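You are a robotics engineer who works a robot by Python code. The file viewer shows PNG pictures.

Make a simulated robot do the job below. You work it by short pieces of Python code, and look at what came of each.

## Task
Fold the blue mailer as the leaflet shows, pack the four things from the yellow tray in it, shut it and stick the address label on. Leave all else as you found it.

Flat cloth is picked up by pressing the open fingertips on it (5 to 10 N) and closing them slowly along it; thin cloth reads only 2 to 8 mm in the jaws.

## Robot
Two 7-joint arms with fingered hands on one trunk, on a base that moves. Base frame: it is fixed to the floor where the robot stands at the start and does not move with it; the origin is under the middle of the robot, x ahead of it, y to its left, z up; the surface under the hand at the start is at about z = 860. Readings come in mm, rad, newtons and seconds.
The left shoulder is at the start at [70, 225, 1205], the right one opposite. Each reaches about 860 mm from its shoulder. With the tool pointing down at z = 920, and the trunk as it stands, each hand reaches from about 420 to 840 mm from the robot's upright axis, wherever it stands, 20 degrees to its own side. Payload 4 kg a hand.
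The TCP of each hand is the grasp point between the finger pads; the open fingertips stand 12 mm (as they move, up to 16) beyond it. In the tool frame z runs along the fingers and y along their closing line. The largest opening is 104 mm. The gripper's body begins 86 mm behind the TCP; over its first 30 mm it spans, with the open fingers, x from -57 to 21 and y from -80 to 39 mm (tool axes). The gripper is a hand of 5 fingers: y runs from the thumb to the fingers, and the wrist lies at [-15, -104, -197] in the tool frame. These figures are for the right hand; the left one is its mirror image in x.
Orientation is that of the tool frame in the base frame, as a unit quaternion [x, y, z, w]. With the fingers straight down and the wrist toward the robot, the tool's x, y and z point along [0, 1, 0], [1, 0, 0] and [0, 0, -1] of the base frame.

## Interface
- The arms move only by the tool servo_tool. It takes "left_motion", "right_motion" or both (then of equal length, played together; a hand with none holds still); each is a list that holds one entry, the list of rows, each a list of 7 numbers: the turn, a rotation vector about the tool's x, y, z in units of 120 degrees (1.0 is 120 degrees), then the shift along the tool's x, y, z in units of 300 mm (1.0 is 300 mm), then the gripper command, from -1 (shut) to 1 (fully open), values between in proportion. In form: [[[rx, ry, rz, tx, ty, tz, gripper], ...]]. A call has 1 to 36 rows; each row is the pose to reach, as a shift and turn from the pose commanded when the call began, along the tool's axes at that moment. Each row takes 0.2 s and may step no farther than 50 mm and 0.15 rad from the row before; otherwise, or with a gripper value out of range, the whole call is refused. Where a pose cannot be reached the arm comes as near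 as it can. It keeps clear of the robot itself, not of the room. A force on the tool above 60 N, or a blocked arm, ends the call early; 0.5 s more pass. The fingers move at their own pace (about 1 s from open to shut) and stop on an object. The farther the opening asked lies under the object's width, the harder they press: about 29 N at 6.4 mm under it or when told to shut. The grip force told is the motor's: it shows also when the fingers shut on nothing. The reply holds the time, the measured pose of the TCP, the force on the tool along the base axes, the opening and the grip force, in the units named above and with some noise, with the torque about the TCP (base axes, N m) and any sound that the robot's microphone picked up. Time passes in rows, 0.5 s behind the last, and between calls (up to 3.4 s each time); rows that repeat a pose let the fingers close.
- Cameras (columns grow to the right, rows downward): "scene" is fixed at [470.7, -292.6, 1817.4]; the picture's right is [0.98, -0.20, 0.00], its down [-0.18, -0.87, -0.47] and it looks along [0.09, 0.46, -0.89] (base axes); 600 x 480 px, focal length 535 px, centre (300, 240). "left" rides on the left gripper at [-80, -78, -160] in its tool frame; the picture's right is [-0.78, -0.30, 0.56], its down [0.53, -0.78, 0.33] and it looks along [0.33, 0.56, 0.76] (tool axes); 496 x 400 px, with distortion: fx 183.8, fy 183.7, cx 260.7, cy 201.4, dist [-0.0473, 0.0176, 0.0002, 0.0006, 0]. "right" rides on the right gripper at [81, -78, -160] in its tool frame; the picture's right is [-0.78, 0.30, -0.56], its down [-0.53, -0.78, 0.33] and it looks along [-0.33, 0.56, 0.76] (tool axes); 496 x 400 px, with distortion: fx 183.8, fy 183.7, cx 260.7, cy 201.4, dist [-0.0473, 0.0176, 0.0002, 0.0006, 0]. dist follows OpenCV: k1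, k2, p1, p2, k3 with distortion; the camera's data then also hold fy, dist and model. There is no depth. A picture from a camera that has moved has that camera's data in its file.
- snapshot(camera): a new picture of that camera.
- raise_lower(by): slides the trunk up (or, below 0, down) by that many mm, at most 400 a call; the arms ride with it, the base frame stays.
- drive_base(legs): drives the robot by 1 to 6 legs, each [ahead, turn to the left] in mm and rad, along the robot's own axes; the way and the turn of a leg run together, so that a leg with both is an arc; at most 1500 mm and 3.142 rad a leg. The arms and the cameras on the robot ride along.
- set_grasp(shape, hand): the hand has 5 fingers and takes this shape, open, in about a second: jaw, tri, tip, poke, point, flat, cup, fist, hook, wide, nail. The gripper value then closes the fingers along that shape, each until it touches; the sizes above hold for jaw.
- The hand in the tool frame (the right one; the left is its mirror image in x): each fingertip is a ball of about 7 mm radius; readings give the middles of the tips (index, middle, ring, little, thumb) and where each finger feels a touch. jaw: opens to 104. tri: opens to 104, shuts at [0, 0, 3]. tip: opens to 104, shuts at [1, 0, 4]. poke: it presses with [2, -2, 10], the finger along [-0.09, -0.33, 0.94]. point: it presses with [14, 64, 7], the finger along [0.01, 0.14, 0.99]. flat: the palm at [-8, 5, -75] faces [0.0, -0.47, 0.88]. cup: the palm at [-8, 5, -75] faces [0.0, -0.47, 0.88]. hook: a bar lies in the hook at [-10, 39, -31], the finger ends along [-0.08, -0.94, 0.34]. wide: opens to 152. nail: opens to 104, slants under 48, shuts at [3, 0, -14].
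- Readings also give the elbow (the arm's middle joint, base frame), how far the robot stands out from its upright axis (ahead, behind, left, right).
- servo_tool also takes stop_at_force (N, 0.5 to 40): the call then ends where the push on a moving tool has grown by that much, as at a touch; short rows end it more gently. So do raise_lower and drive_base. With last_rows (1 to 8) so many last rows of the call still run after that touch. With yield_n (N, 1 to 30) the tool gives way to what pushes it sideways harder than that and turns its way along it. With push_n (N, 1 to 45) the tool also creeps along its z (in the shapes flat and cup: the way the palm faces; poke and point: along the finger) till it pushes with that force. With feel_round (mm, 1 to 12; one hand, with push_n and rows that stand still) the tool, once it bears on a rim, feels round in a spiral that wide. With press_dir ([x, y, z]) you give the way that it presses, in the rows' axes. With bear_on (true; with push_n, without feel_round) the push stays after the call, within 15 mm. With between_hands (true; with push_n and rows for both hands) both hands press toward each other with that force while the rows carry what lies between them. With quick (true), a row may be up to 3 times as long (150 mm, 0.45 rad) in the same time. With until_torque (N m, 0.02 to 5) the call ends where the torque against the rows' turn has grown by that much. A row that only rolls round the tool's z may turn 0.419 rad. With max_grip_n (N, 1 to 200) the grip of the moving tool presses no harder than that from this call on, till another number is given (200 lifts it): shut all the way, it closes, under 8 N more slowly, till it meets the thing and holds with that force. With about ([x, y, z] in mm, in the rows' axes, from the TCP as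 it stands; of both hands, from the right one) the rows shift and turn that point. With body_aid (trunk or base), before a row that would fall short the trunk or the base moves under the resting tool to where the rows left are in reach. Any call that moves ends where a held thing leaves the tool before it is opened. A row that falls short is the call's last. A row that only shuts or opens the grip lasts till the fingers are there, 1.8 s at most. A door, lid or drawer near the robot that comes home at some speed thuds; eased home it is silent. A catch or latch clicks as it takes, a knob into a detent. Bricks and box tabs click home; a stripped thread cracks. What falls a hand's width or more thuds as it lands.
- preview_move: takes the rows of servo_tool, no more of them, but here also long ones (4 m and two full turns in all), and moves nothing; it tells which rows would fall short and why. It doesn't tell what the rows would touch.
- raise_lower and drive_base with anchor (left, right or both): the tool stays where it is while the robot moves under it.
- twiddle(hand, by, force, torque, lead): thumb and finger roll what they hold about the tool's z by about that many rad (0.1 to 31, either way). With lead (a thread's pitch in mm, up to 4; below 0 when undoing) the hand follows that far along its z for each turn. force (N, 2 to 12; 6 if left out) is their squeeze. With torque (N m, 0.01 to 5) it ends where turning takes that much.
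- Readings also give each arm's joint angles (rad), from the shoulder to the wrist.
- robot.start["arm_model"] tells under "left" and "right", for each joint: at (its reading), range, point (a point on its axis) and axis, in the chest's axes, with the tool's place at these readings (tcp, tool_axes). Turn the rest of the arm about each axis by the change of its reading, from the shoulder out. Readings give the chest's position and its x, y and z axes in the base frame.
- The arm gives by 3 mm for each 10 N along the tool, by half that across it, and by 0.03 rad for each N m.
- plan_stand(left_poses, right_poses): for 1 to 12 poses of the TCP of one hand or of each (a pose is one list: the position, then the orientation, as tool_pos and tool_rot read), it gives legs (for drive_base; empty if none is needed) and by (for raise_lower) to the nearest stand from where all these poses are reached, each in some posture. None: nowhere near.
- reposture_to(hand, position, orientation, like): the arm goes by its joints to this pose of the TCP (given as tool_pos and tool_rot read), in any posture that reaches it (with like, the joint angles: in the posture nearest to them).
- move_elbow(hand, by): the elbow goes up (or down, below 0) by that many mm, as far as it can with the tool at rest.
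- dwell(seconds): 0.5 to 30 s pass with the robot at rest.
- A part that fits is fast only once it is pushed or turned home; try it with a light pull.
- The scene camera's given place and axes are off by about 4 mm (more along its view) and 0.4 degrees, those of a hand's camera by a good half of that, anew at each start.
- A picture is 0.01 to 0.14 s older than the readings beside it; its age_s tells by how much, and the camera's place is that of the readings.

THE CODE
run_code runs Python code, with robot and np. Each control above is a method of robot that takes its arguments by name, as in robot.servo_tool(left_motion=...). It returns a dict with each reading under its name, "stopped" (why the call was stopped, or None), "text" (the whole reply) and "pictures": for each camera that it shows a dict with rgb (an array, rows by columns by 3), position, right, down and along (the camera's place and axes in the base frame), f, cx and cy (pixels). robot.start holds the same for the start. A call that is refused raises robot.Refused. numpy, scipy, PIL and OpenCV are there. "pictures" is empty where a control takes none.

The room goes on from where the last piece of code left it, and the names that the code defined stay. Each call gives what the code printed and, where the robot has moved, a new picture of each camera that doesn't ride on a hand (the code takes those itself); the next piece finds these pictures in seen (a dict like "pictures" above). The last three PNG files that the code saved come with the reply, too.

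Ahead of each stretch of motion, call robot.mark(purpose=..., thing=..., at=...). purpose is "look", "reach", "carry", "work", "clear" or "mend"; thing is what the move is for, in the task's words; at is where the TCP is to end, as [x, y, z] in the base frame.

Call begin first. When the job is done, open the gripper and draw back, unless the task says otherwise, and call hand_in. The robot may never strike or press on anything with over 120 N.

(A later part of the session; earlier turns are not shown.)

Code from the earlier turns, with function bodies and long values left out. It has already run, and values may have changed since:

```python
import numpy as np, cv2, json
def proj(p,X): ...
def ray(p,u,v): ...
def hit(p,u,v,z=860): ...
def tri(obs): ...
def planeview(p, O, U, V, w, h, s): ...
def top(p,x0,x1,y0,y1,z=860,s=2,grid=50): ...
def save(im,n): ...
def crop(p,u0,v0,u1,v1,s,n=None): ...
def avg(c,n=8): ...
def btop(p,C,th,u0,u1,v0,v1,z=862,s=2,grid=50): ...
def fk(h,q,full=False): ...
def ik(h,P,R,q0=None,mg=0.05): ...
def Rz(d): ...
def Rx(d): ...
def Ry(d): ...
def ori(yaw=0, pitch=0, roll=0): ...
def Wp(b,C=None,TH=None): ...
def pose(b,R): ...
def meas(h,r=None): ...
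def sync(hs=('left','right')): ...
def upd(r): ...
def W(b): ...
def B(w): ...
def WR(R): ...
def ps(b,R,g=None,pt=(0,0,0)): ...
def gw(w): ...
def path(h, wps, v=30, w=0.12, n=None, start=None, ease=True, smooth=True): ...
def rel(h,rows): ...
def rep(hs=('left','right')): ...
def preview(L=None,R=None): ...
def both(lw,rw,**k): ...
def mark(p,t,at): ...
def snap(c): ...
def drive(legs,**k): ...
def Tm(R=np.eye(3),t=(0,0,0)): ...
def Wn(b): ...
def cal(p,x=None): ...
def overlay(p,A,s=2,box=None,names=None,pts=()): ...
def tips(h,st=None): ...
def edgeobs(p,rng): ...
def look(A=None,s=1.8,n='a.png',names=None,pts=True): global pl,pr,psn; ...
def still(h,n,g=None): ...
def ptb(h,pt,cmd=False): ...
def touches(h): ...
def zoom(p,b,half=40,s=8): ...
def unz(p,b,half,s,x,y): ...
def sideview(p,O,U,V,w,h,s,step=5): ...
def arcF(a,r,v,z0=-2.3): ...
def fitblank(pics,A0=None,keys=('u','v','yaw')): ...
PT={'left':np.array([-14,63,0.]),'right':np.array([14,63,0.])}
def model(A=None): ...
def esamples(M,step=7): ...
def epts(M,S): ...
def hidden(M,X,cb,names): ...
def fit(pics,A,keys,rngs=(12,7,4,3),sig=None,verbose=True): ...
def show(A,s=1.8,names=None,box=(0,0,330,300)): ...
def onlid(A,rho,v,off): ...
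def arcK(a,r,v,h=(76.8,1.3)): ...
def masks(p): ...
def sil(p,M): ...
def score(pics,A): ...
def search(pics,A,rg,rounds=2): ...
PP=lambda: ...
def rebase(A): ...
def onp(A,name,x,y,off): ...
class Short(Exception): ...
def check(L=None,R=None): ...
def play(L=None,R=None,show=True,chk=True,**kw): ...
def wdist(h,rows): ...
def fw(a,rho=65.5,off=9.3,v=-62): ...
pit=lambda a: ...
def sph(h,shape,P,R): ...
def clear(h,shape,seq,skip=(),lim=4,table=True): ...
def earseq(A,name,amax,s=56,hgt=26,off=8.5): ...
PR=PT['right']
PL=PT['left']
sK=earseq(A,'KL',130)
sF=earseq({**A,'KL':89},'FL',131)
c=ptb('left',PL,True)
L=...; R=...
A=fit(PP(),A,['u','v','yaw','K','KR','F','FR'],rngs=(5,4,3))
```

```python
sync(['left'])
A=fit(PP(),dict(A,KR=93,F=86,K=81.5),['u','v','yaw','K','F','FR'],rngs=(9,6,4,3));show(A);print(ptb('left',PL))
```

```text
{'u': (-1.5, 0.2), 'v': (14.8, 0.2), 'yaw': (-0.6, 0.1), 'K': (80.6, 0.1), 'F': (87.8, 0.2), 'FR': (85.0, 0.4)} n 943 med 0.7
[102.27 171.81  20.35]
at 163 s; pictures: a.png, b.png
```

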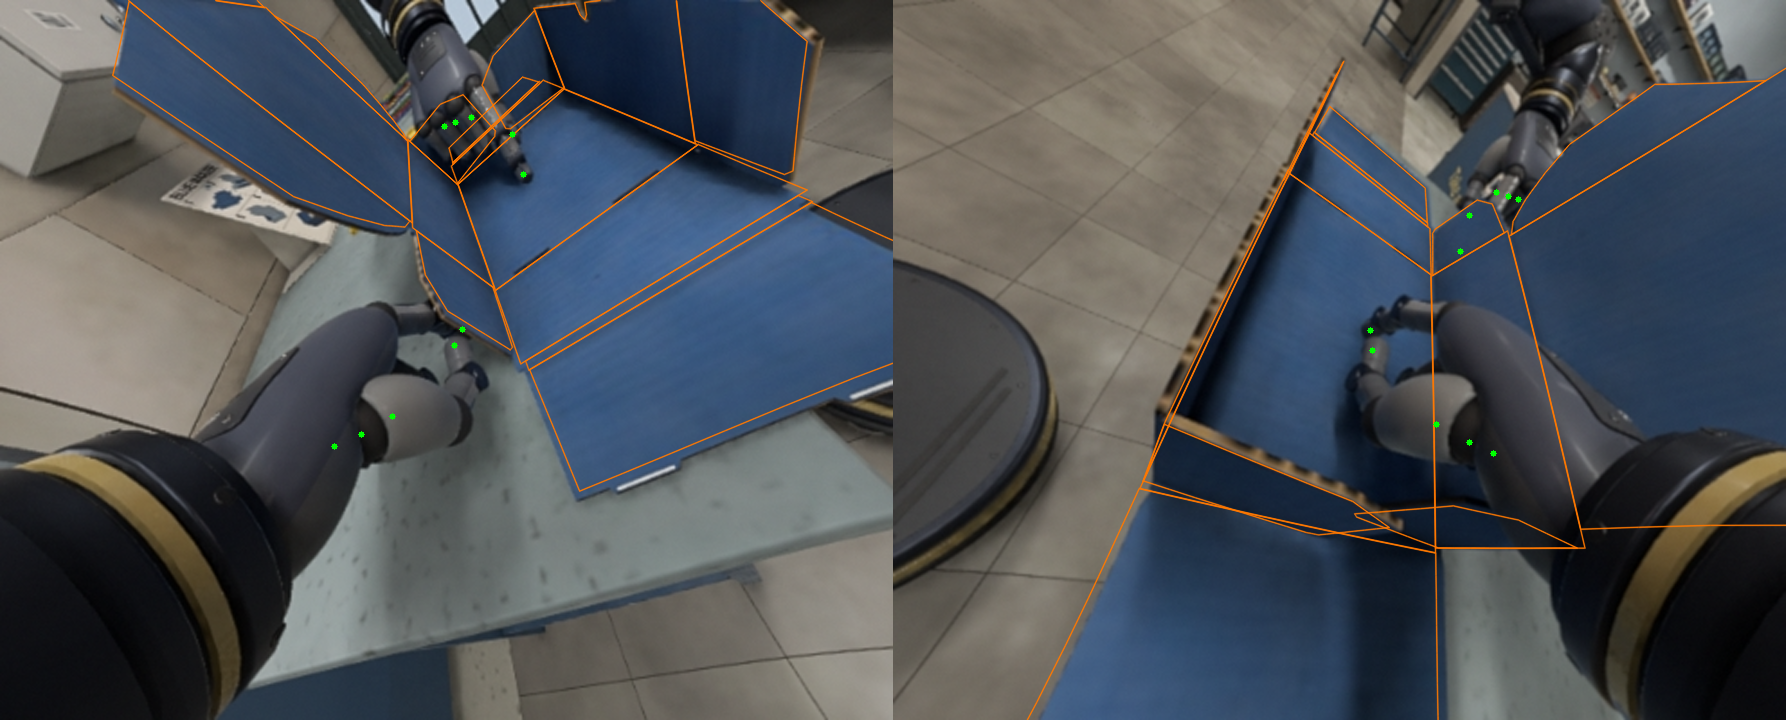

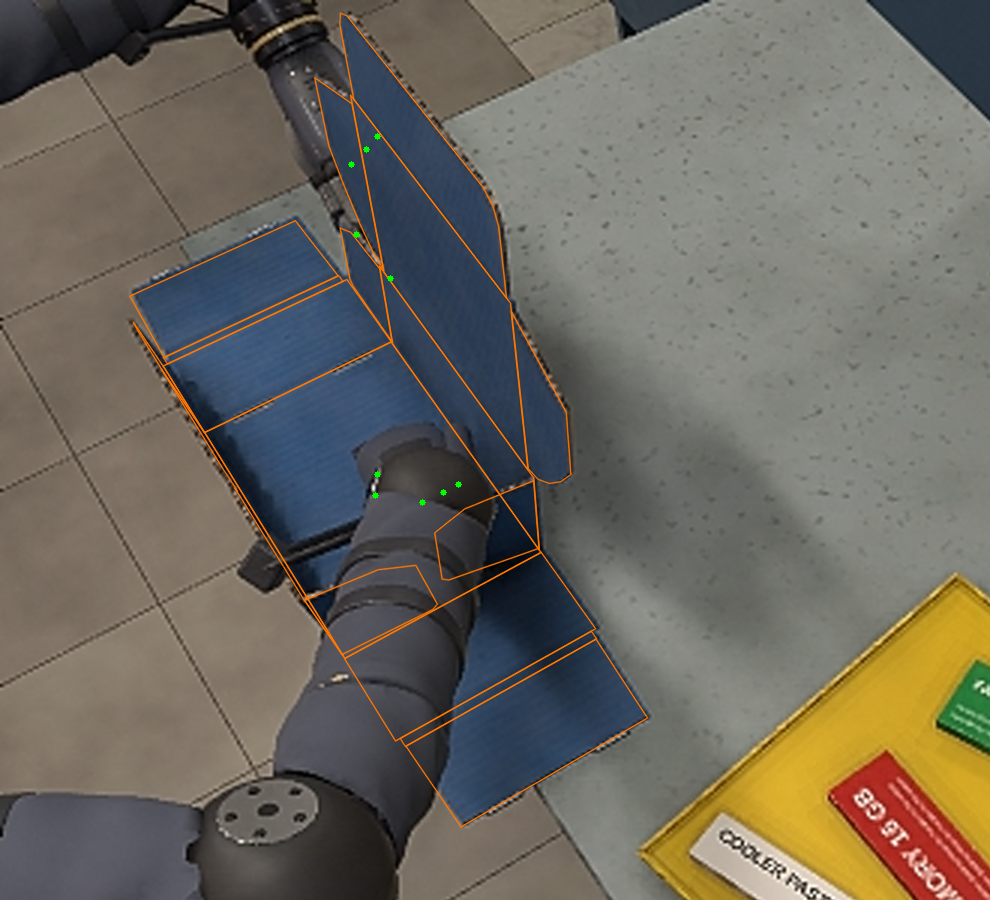

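```python
A=rebase(A);A.update(K=81,F=86)
sK=earseq(A,'KL',129)
mark('work','blue mailer: left back ear',sK[-1][0][0])
L=path('left',[x[0] for x in sK[1:]],v=11)
r=play(L=L+[L[-1]]);touches('left')
look();A1=fit(PP(),dict(A,KL=132),['u','v','yaw','K','KL'],rngs=(7,4,3));sv=np.hstack([overlay(p,A1,1.8) for p in (pl,pr)])
sF=earseq({**A,'KL':89},'FL',131)
mark('reach','blue mailer: left front ear',sF[0][0][0])
L=path('left',[ps([20,125,28],ori(-55,3),1.0,PL),ps([-20,205,28],ori(-60,3),1.0,PL),ps([-85,213,28],ori(-58,3),1.0,PL),ps([-103,200,28],ori(-58,3),1.0,PL),sF[0][0]],v=28)
r=play(L=L)
look();A=fit(PP(),dict(A,KL=89),['u','v','yaw','K','KL','F'],rngs=(8,5,4,3));show(A);save(sv,'c.png')
```

```text
t 168.0 ['left_touch: [[-9.1, 69.5, 5.6], -, -, -, -]', 'right_still pressing with: 15', 'right_touch: [[15.9, 64.9, 4.7], -, -, -, -]', "left joints allow a turn about the tool's z of: [3.142, -1.745]"]
L box[  3.17 146.47  20.8 ] err[ 0.64  1.66 -2.88] rot[0.02 0.   0.07] F[-0.43  0.51 -0.1 ] w0.0 gf0.1 {'left_touch': [[-9.1, 69.5, 5.6], None, None, None, None]}
R box[ 12.88 -59.35   0.  ] err[-0.43  1.27 -0.5 ] rot[-0.34 -0.04 -0.  ] F[-0.18 -1.44 14.1 ] w95.8 gf0.0 {'right_touch': [[15.9, 64.9, 4.7], None, None, None, None]}
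 touch left 0 [-9.1, 69.5, 5.6] [41.36 87.43 19.95]
{'u': (1.5, 0.1), 'v': (0.9, 0.1), 'yaw': (0.1, 0.0), 'K': (83.8, 0.1), 'KL': (129.8, 0.4)} n 828 med 0.6
t 170.7 ['right_still pressing with: 15', 'right_touch: [[15.8, 65.5, 4.1], -, -, -, -]', "left joints allow a turn about the tool's z of: [3.142, -2.269]"]
L box[-124.53  234.93   22.2 ] err[-0.51  1.66 -2.5 ] rot[0.23 0.1  0.14] F[-0.6  -0.39 -0.1 ] w95.9 gf0.0 {}
R box[ 12.8  -58.77  -0.3 ] err[-0.51  1.85 -0.8 ] rot[-0.35  0.09 -0.22] F[-0.08 -0.18 14.2 ] w95.8 gf0.1 {'right_touch': [[15.8, 65.5, 4.1], None, None, None, None]}
{'u': (0.3, 0.2), 'v': (1.3, 0.2), 'yaw': (0.2, 0.1), 'K': (82.6, 0.1), 'KL': (87.4, 0.8), 'F': (86.5, 0.2)} n 920 med 0.99
at 171 s; pictures: scene, a.png, b.png, c.png
```

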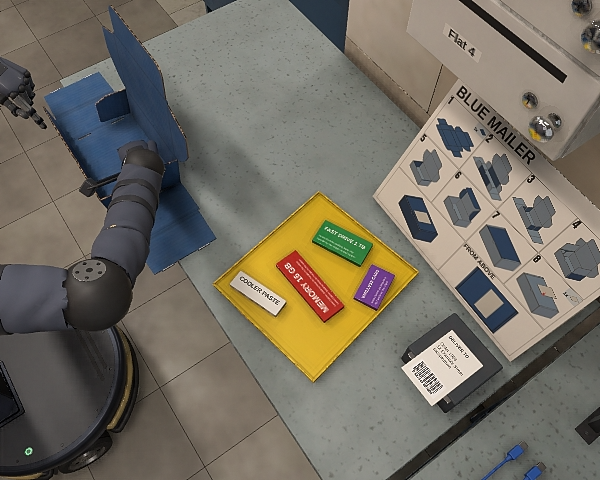

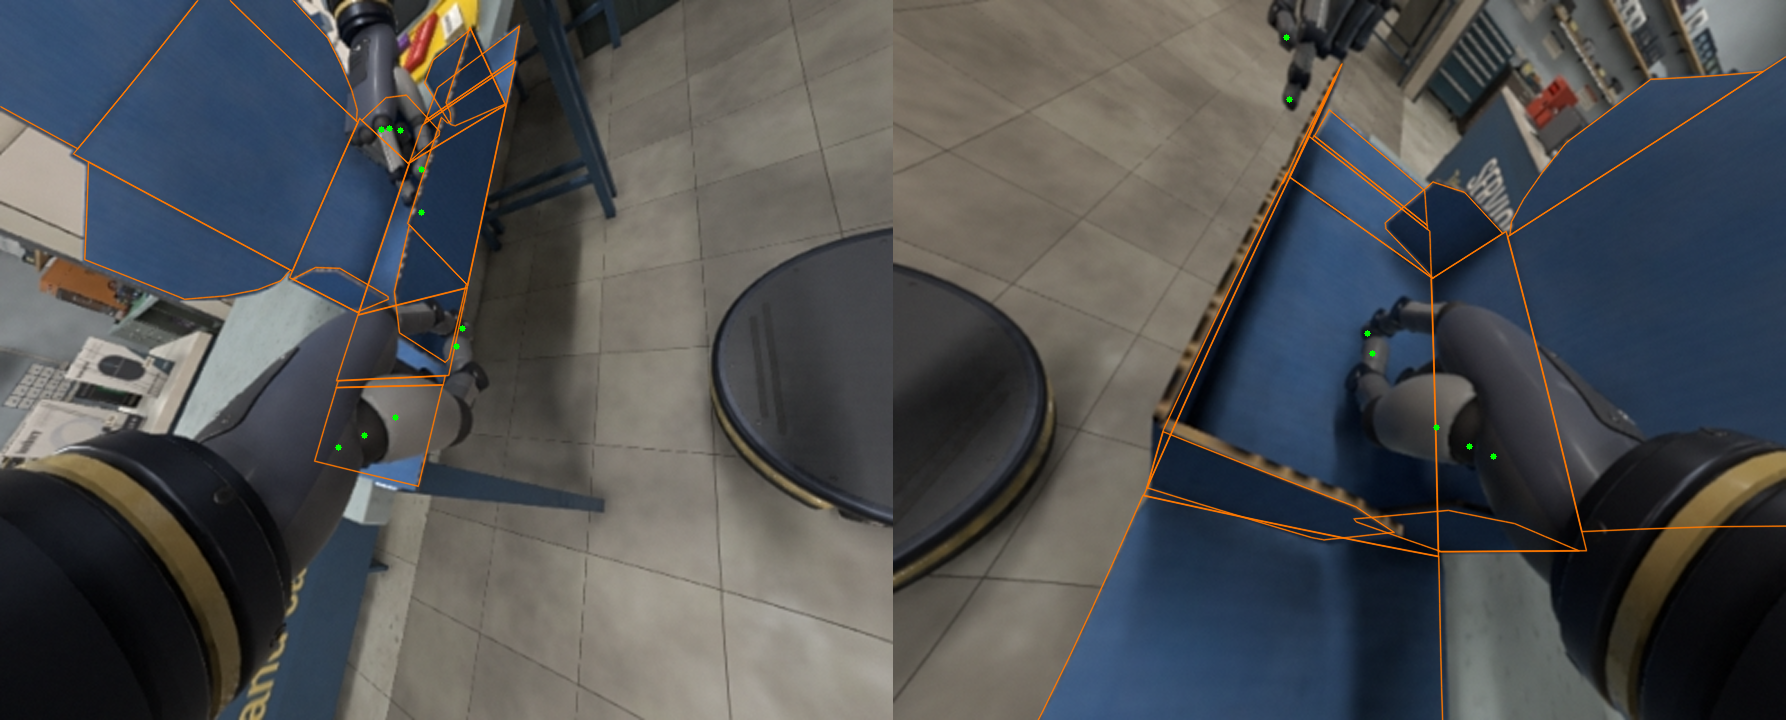

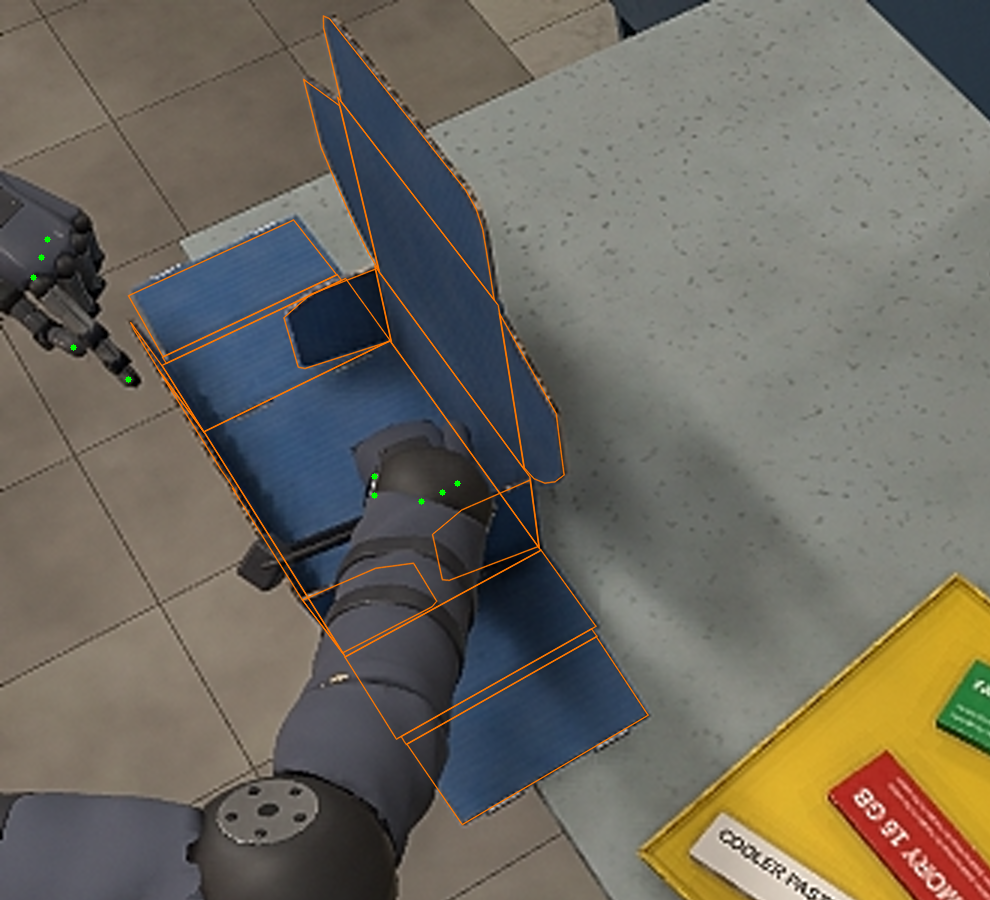

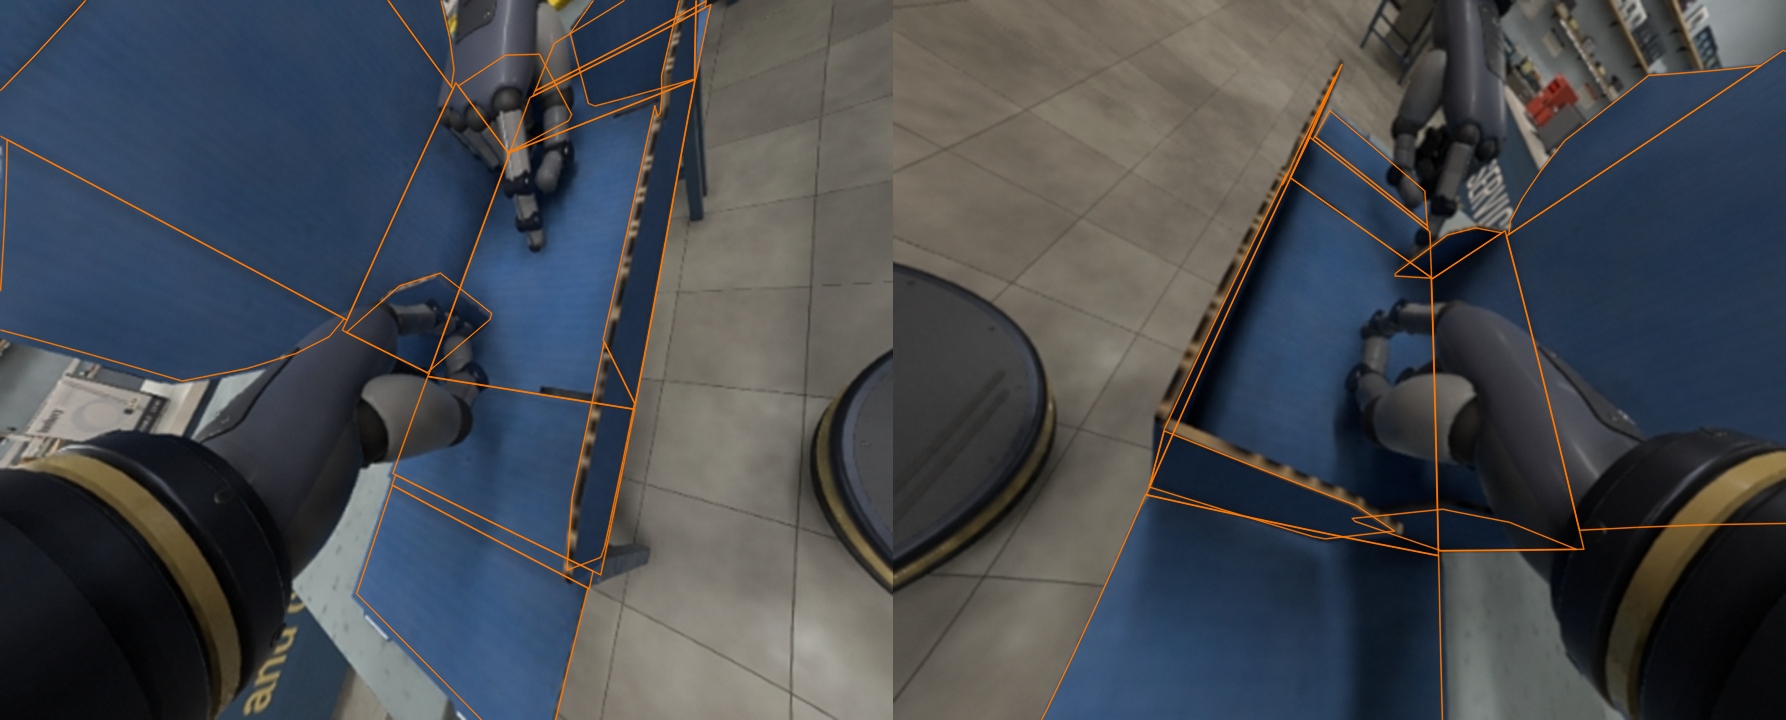

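```python
A=rebase(A);sync(['left'])
sF=earseq(A,'FL',133)
mark('work','blue mailer: left front ear',sF[-1][0][0])
L=path('left',[x[0] for x in sF[1:]],v=11)
r=play(L=L+[L[-1]]);touches('left')
mark('reach','blue mailer: left side wall',W([-52,258,-12]))
A['FL']=88
L=path('left',[ps([-18,128,30],ori(-66,3),1.0,PL),ps([-40,190,45],ori(-55,10),1.0,PL),ps([-100,268,35],ori(-38,35),1.0,PL),ps([-97,285,0],ori(-35,50),1.0,PL),ps([-85,277,-15],ori(-35,52),1.0,PL)],v=28)
clear('left','point',[(x,A) for x in L[3:]]);print(wdist('left',L))
r=play(L=L)
look();A=fit(PP(),A,['u','v','yaw','K','KL','F','FL'],rngs=(8,5,4,3));show(A);print(r['left_joint angles'],B(r['left_elbow']))
```

```text
t 174.6 ['left_touch: [[-19.0, 67.1, -2.6], -, -, -, -]', 'right_still pressing with: 15', 'right_touch: [[15.6, 64.5, 5.4], -, -, -, -]', "left joints allow a turn about the tool's z of: [2.967, -2.094]"]
L box[-42.58 148.18  25.2 ] err[2.09 0.52 0.5 ] rot[-0.28  0.07 -0.28] F[ 1.48 -0.1   0.3 ] w95.9 gf0.2 {'left_touch': [[-19.0, 67.1, -2.6], None, None, None, None]}
R box[ 12.42 -60.4    0.  ] err[-0.31  1.55 -0.5 ] rot[-0.35  0.08 -0.11] F[-1.48 -1.65 15.4 ] w95.8 gf0.1 {'right_touch': [[15.6, 64.5, 5.4], None, None, None, None]}
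 touch left 0 [-19.0, 67.1, -2.6] [-32.27  79.46  31.62]
clear left {}
[395. 402. 399. 388. 378. 371. 370. 375. 387. 413. 445. 468. 478.]
t 177.6 ['right_still pressing with: 15', 'right_touch: [[16.2, 65.2, 5.3], -, -, -, -]', "left joints allow a turn about the tool's z of: [2.094, -1.92]"]
L box[-105.11  309.91  -63.8 ] err[ 3.63 -0.81  0.84] rot[-0.28  0.05  0.08] F[ 0.23  0.77 -0.7 ] w95.9 gf0.1 {}
R box[ 12.27 -58.48   0.9 ] err[-0.46  3.47  0.4 ] rot[-0.58  0.05 -0.11] F[-1.46 -1.11 15.8 ] w95.8 gf0.0 {'right_touch': [[16.2, 65.2, 5.3], None, None, None, None]}
{'u': (0.2, 0.2), 'v': (-0.3, 0.2), 'yaw': (-0.3, 0.1), 'K': (82.5, 0.1), 'KL': (87.1, 0.9), 'F': (87.8, 0.2), 'FL': (83.3, 1.1)} n 1005 med 0.67
[-0.424, 0.377, 0.436, 1.564, 2.213, -1.044, -1.841] [-542.65  319.31   64.2 ]
at 178 s; pictures: scene, a.png, b.png
```

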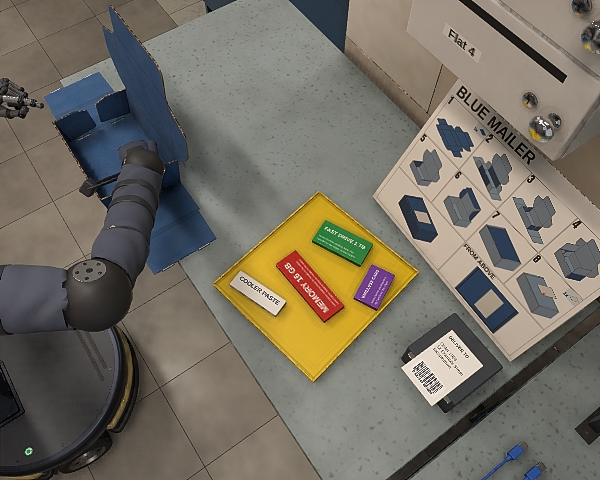

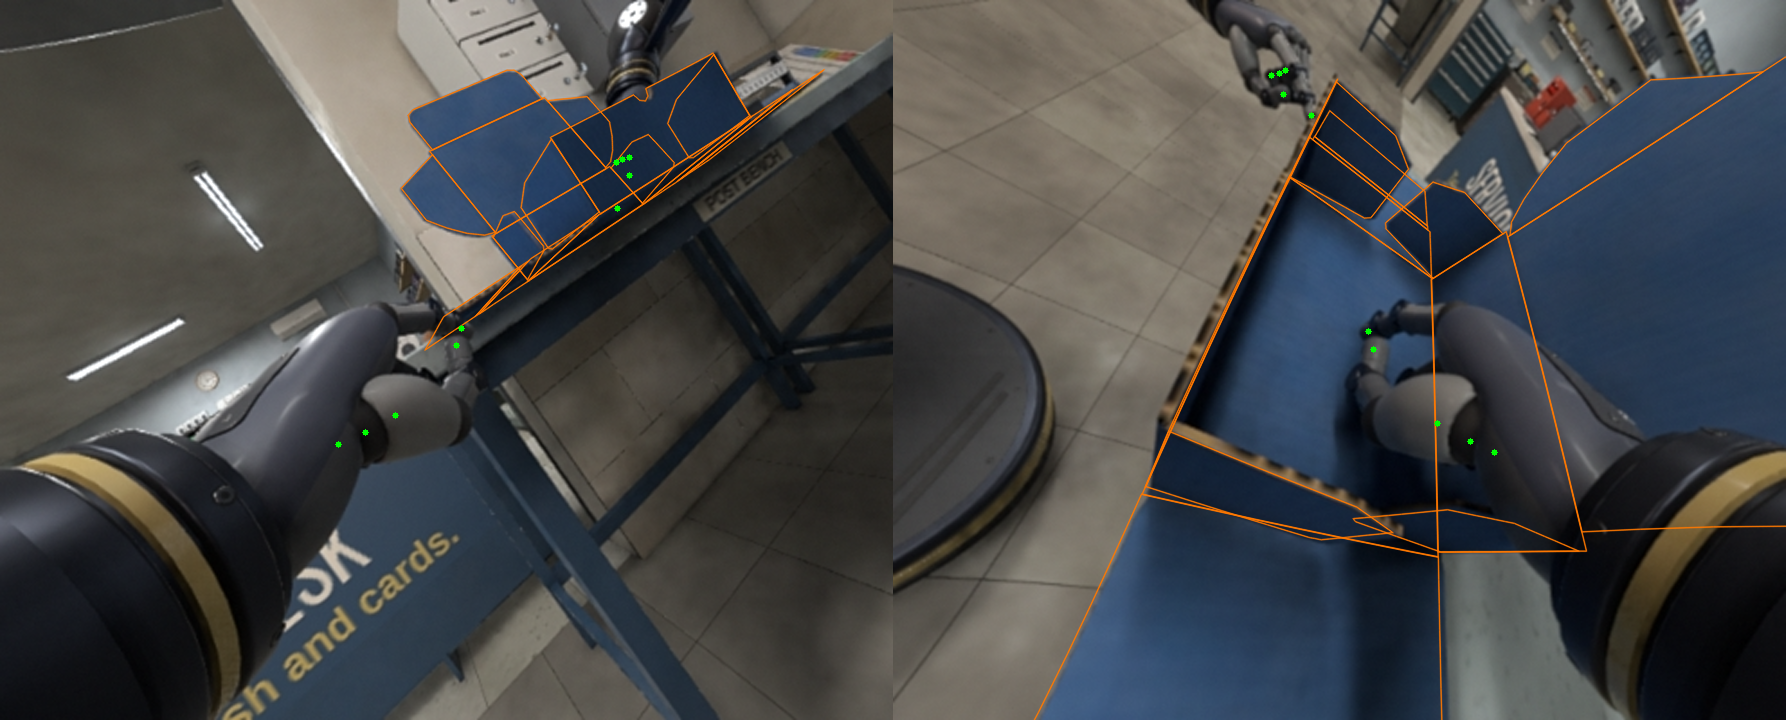

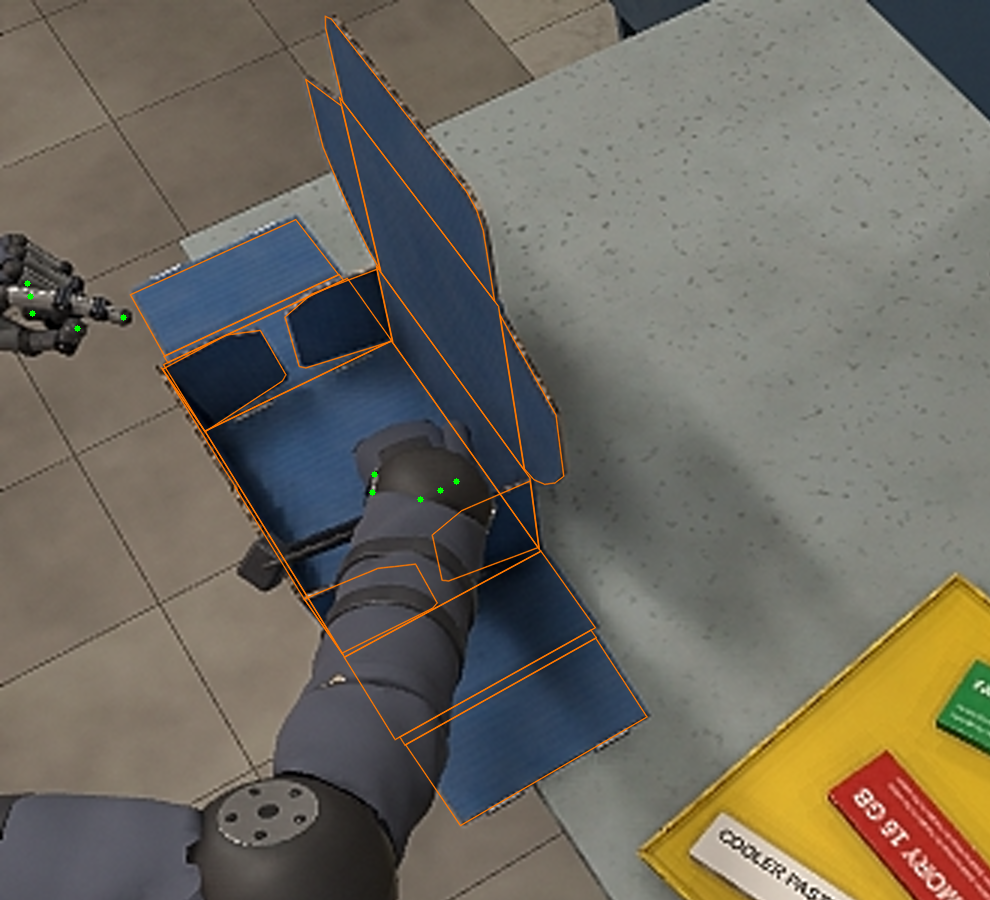

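```python
A=rebase(A);sync(['left'])
def sideseq(A,s,states):
    h='left' if s=='L' else 'right';sg=1 if s=='L' else -1;out=[]
    for S,Pf,If,x,y,off,yaw,pit in states:
        AA={**A,'S'+s:S,'P'+s:Pf,'I'+s:If};p=onp(AA,'I'+s,sg*x,y,off)
        out.append((ps(p,ori(-sg*yaw,pit),1.0,PT[h]),AA))
    return out
st1=[(0,0,0,-52,55,25,35,52)]+[(S,min(9,S*0.6),min(8,S*0.55),np.interp(S,[30,90],[-52,-35]),55,np.interp(S,[0,40],[23,8.5]),np.interp(S,[20,90],[35,62]),np.interp(S,[30,90],[52,32])) for S in np.linspace(6,90,12)]
s1=sideseq(A,'L',st1);clear('left','point',s1);print([ptt.round() for ptt in [B(x[0][0]+x[0][1]@PL) for x in s1[::2]]]);print(wdist('left',[x[0] for x in s1]))
mark('work','blue mailer: left side wall',s1[-1][0][0])
L=path('left',[x[0] for x in s1],v=16)
r=play(L=L);touches('left')
look();A1=search(PP(),s1[-1][1],dict(SL=(12,2),PL=(12,2)));A1=fit(PP(),A1,['u','v','yaw','K','F','SL','PL'],rngs=(6,4,3));show(A1)
```

```text
clear left {('dip', 'IL'): (3.0, 5), ('tip', 'IL'): (0.4, 6)}
[array([-52., 260., -24.]), array([-52., 259.,  34.]), array([-52., 240.,  74.]), array([-48., 213., 106.]), array([-44., 183., 127.]), array([-39., 147., 139.]), array([-35., 110., 142.])]
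[490. 471. 447. 428. 419. 405. 393. 384. 377. 372. 369. 369. 371.]
t 182.0 ['left_touch: [[-19.0, 68.4, 4.6], -, -, -, -]', 'right_still pressing with: 15', 'right_touch: [[15.7, 65.0, 5.6], -, -, -, -]', "left joints allow a turn about the tool's z of: [2.793, -0.349]"]
L box[-48.91 165.53 106.5 ] err[-1.19  1.91 -1.85] rot[ 0.07 -0.15 -0.22] F[-0.57  1.22  0.3 ] w0.0 gf0.2 {'left_touch': [[-19.0, 68.4, 4.6], None, None, None, None]}
R box[ 12.4  -58.13   1.  ] err[-0.48  3.47  0.5 ] rot[-0.58  0.05 -0.11] F[-0.65 -2.55 15.9 ] w95.8 gf0.0 {'right_touch': [[15.7, 65.0, 5.6], None, None, None, None]}
 touch left 0 [-19.0, 68.4, 4.6] [-37.05 103.29 138.85]
search {'SL': 92.0, 'PL': 9.0}
{'u': (-0.2, 0.2), 'v': (-0.1, 0.1), 'yaw': (0.1, 0.1), 'K': (82.5, 0.1), 'F': (88.0, 0.2), 'SL': (92.7, 0.6), 'PL': (6.2, 1.2)} n 846 med 0.56
at 182 s; pictures: scene, a.png, b.png
```

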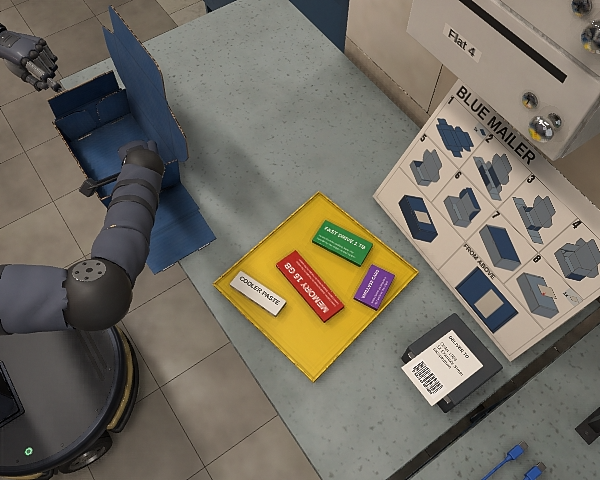

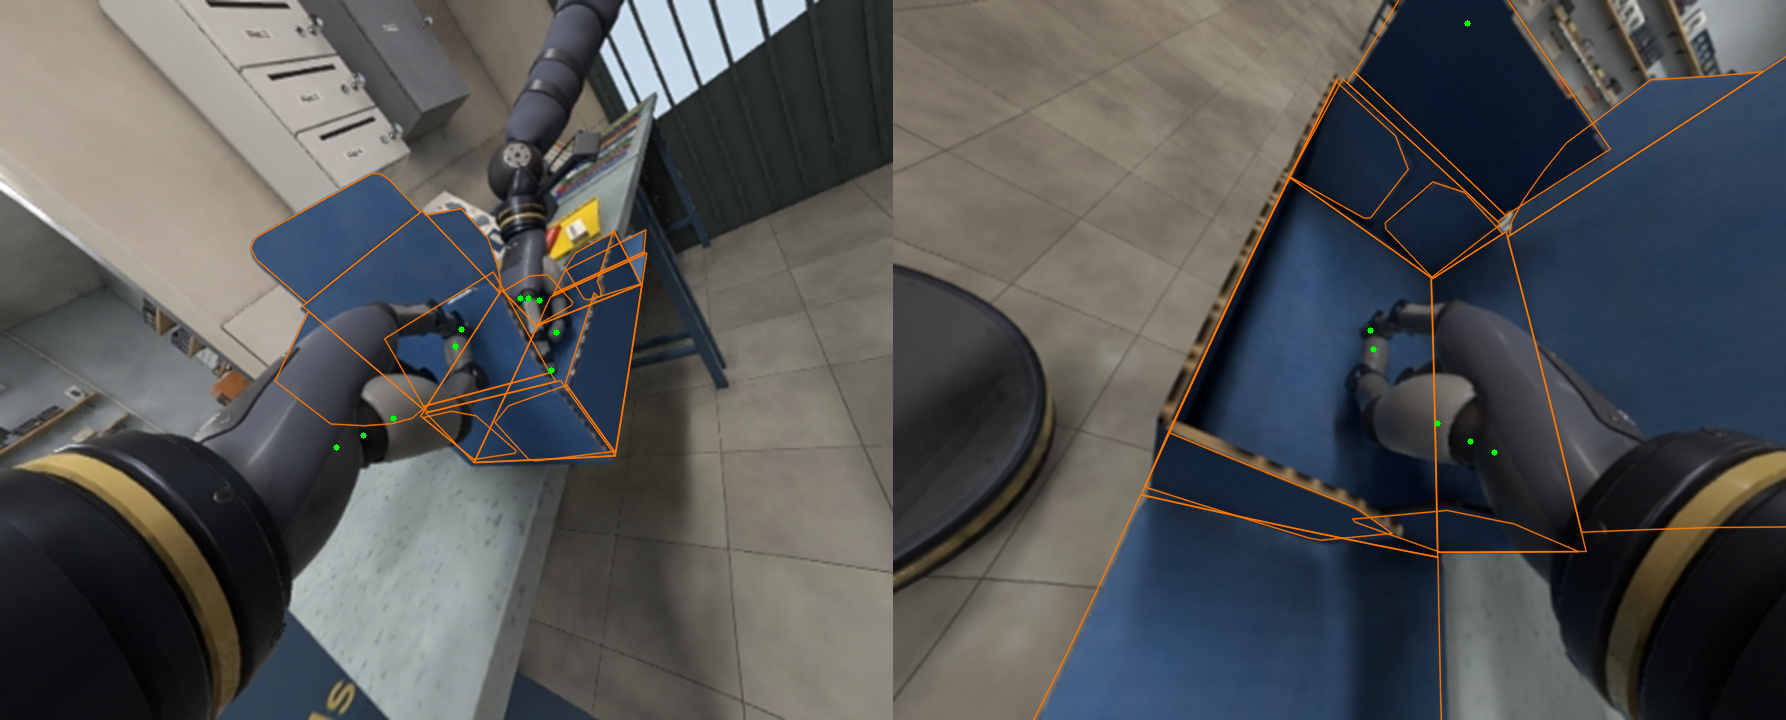

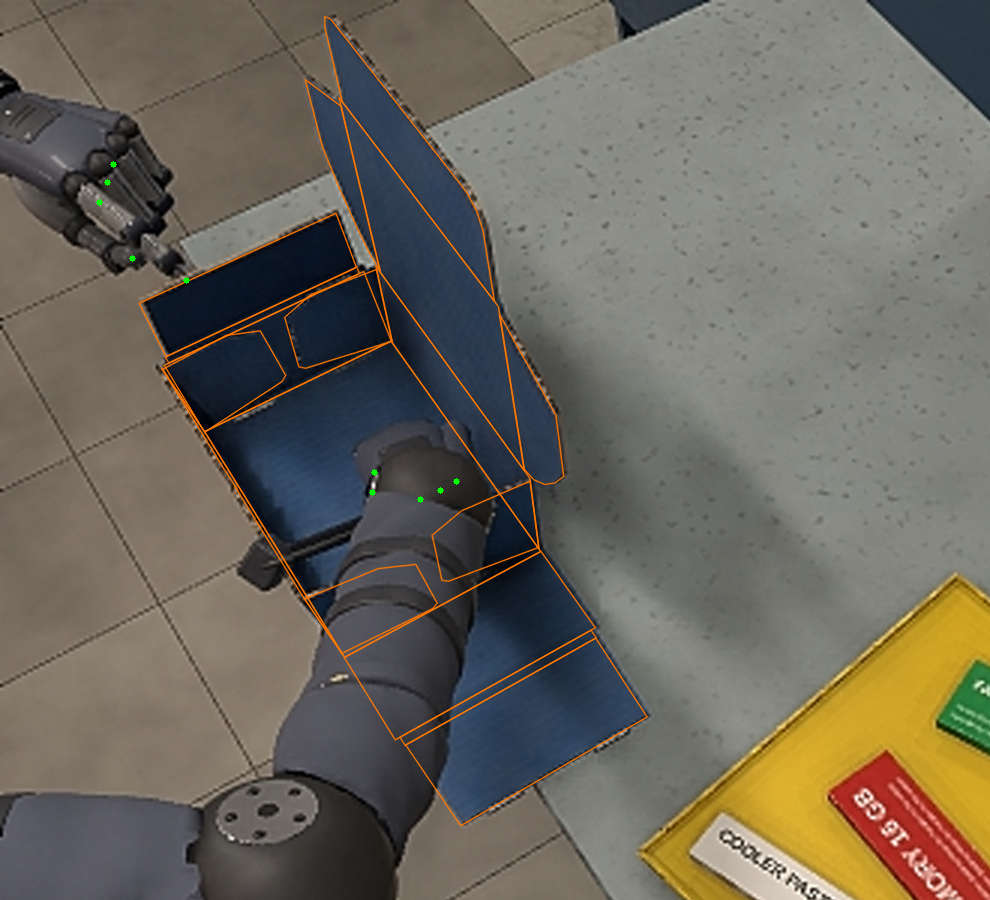

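```python
def st2(phis): return [(np.interp(f,[85,115],[91,82]),f*0.55,f*0.45,np.interp(f,[17,90],[-35,-22]),53,8.5,np.interp(f,[17,90],[62,80]),np.interp(f,[17,90,115],[32,5,-6])) for f in phis]
s2=sideseq(A,'L',st2(np.linspace(24,114,11)));clear('left','point',s2)
mark('work','blue mailer: left inner wall',s2[-1][0][0])
L=path('left',[x[0] for x in s2[:6]],v=11)
r=play(L=L);touches('left')
look();A1=search(PP(),s2[5][1],dict(SL=(12,2),PL=(12,2)));A1=fit(PP(),A1,['u','v','yaw','K','F','SL','PL','IL'],rngs=(6,4,3));show(A1)
```

```text
clear left {('tip', 'IL'): (1.0, 0)}
t 183.6 ['left_touch: [[-17.1, 68.8, 5.3], -, -, -, -]', 'right_still pressing with: 15', 'right_touch: [[16.0, 65.5, 5.4], -, -, -, -]', "left joints allow a turn about the tool's z of: [2.793, -1.92]"]
L box[-29.08 129.68  96.3 ] err[-0.76  0.69 -0.96] rot[-0.08 -0.08 -0.03] F[0.58 0.84 0.  ] w0.0 gf0.0 {'left_touch': [[-17.1, 68.8, 5.3], None, None, None, None]}
R box[ 12.45 -58.26   1.  ] err[-0.43  3.33  0.5 ] rot[-0.58  0.05 -0.11] F[-0.4  -2.22 15.4 ] w0.0 gf0.1 {'right_touch': [[16.0, 65.5, 5.4], None, None, None, None]}
 touch left 0 [-17.1, 68.8, 5.3] [-27.68  59.33 106.46]
search {'SL': 91.0, 'PL': 38.0}
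{'u': (0.7, 0.1), 'v': (-0.2, 0.2), 'yaw': (0.2, 0.0), 'K': (82.8, 0.1), 'F': (87.1, 0.2), 'SL': (87.2, 0.4), 'PL': (54.6, 3.6), 'IL': (19.3, 3.6)} n 892 med 0.53
at 184 s; pictures: scene, a.png, b.png
```

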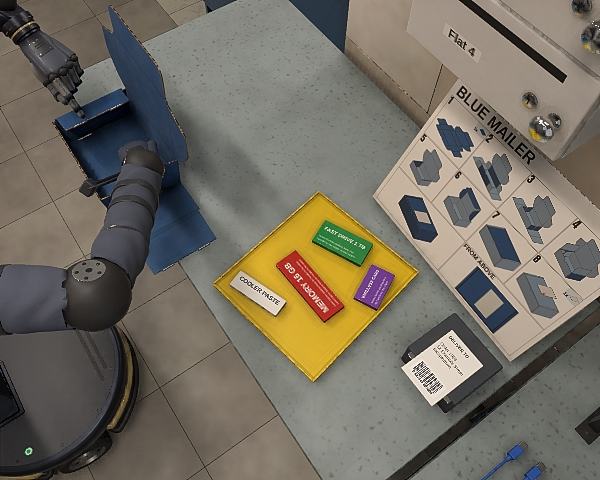

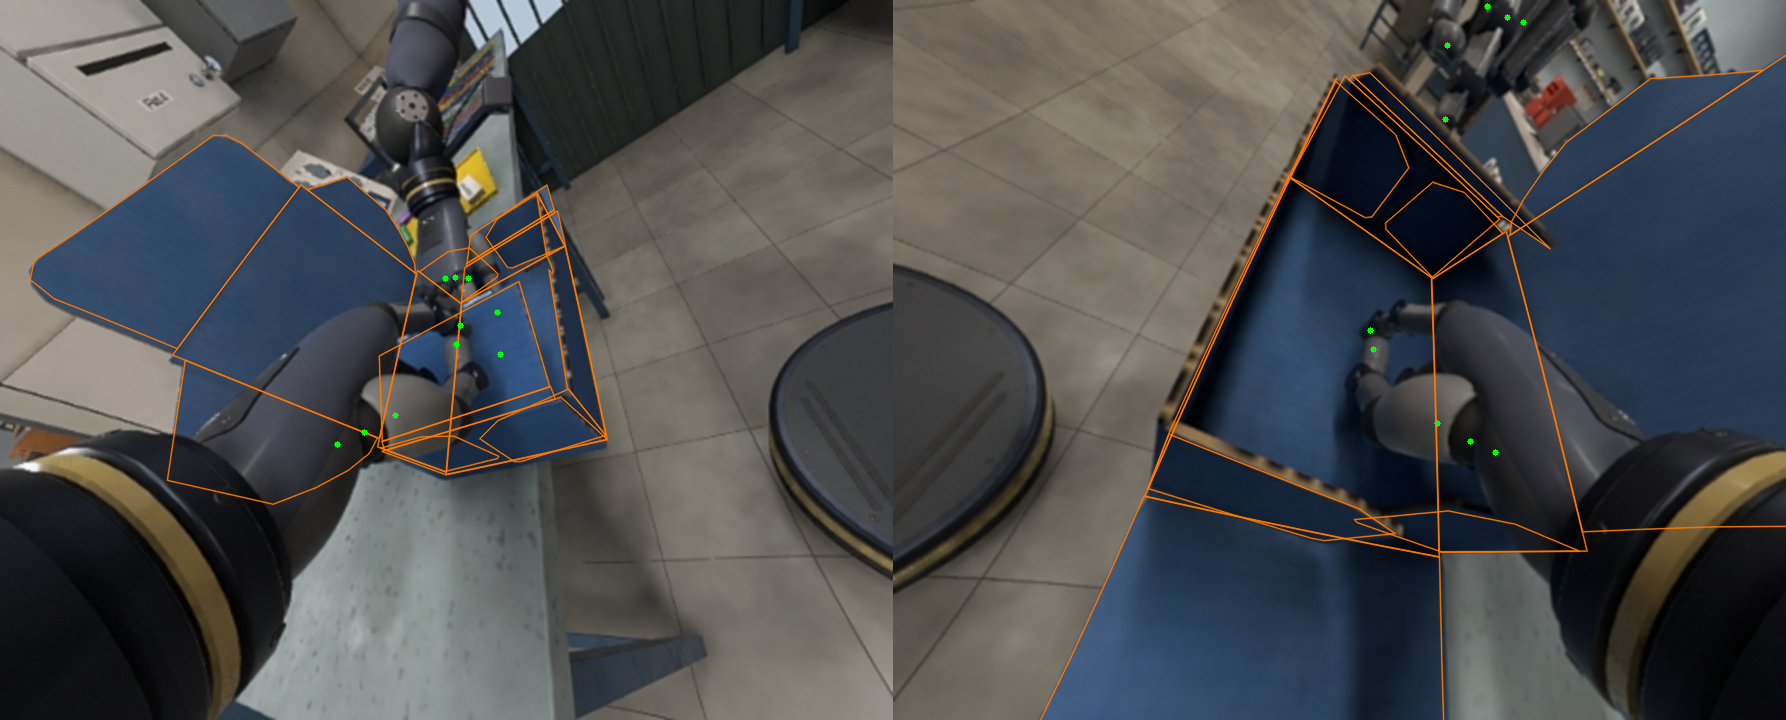

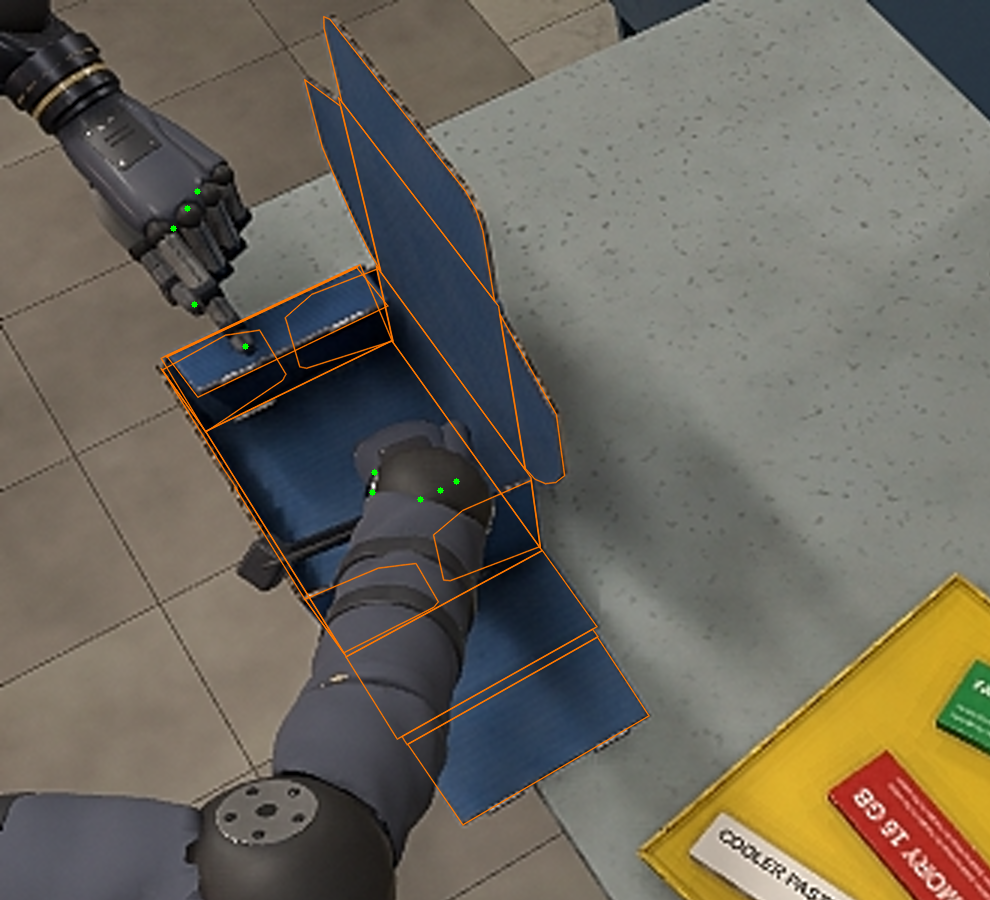

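```python
def st3(phis): return [(np.interp(f,[74,95,120],[87,81,72]),f*0.55,f*0.45,-22,np.interp(f,[74,95],[54,48]),8.5,80,np.interp(f,[74,95,120],[10,3,-4])) for f in phis]
s3=sideseq(A,'L',st3(np.linspace(82,120,6)));clear('left','point',s3)
L=path('left',[x[0] for x in s3],v=10)
r=play(L=L);touches('left')
look();A1=search(PP(),s3[-1][1],dict(SL=(12,2),PL=(12,2)));A1=fit(PP(),A1,['u','v','yaw','K','F','SL','PL','IL'],rngs=(6,4,3));show(A1)
```

```text
clear left {('tip', 'IL'): (1.2, 0)}
t 185.2 ['left_touch: [[-13.7, 64.8, 4.1], -, -, -, -]', 'right_still pressing with: 15', 'right_touch: [[15.6, 64.8, 4.9], -, -, -, -]', "left joints allow a turn about the tool's z of: [2.618, -3.142]"]
L box[-18.96 151.13  84.8 ] err[ 0.17 -2.01  1.62] rot[-0.71 -0.22 -0.04] F[ 0.57 -1.98  5.  ] w0.0 gf0.0 {'left_touch': [[-13.7, 64.8, 4.1], None, None, None, None]}
R box[ 12.33 -58.54   0.8 ] err[-0.54  3.06  0.3 ] rot[-0.47  0.06  0.  ] F[-0.29 -1.94 15.9 ] w0.0 gf0.1 {'right_touch': [[15.6, 64.8, 4.9], None, None, None, None]}
 touch left 0 [-13.7, 64.8, 4.1] [-21.22  85.26  77.04]
search {'SL': 85.0, 'PL': 80.0}
{'u': (0.3, 0.2), 'v': (-0.1, 0.1), 'yaw': (0.1, 0.0), 'K': (83.5, 0.1), 'F': (87.6, 0.2), 'SL': (80.9, 0.5), 'PL': (75.7, 4.6), 'IL': (64.5, 5.0)} n 732 med 0.79
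at 185 s; pictures: scene, a.png, b.png
```

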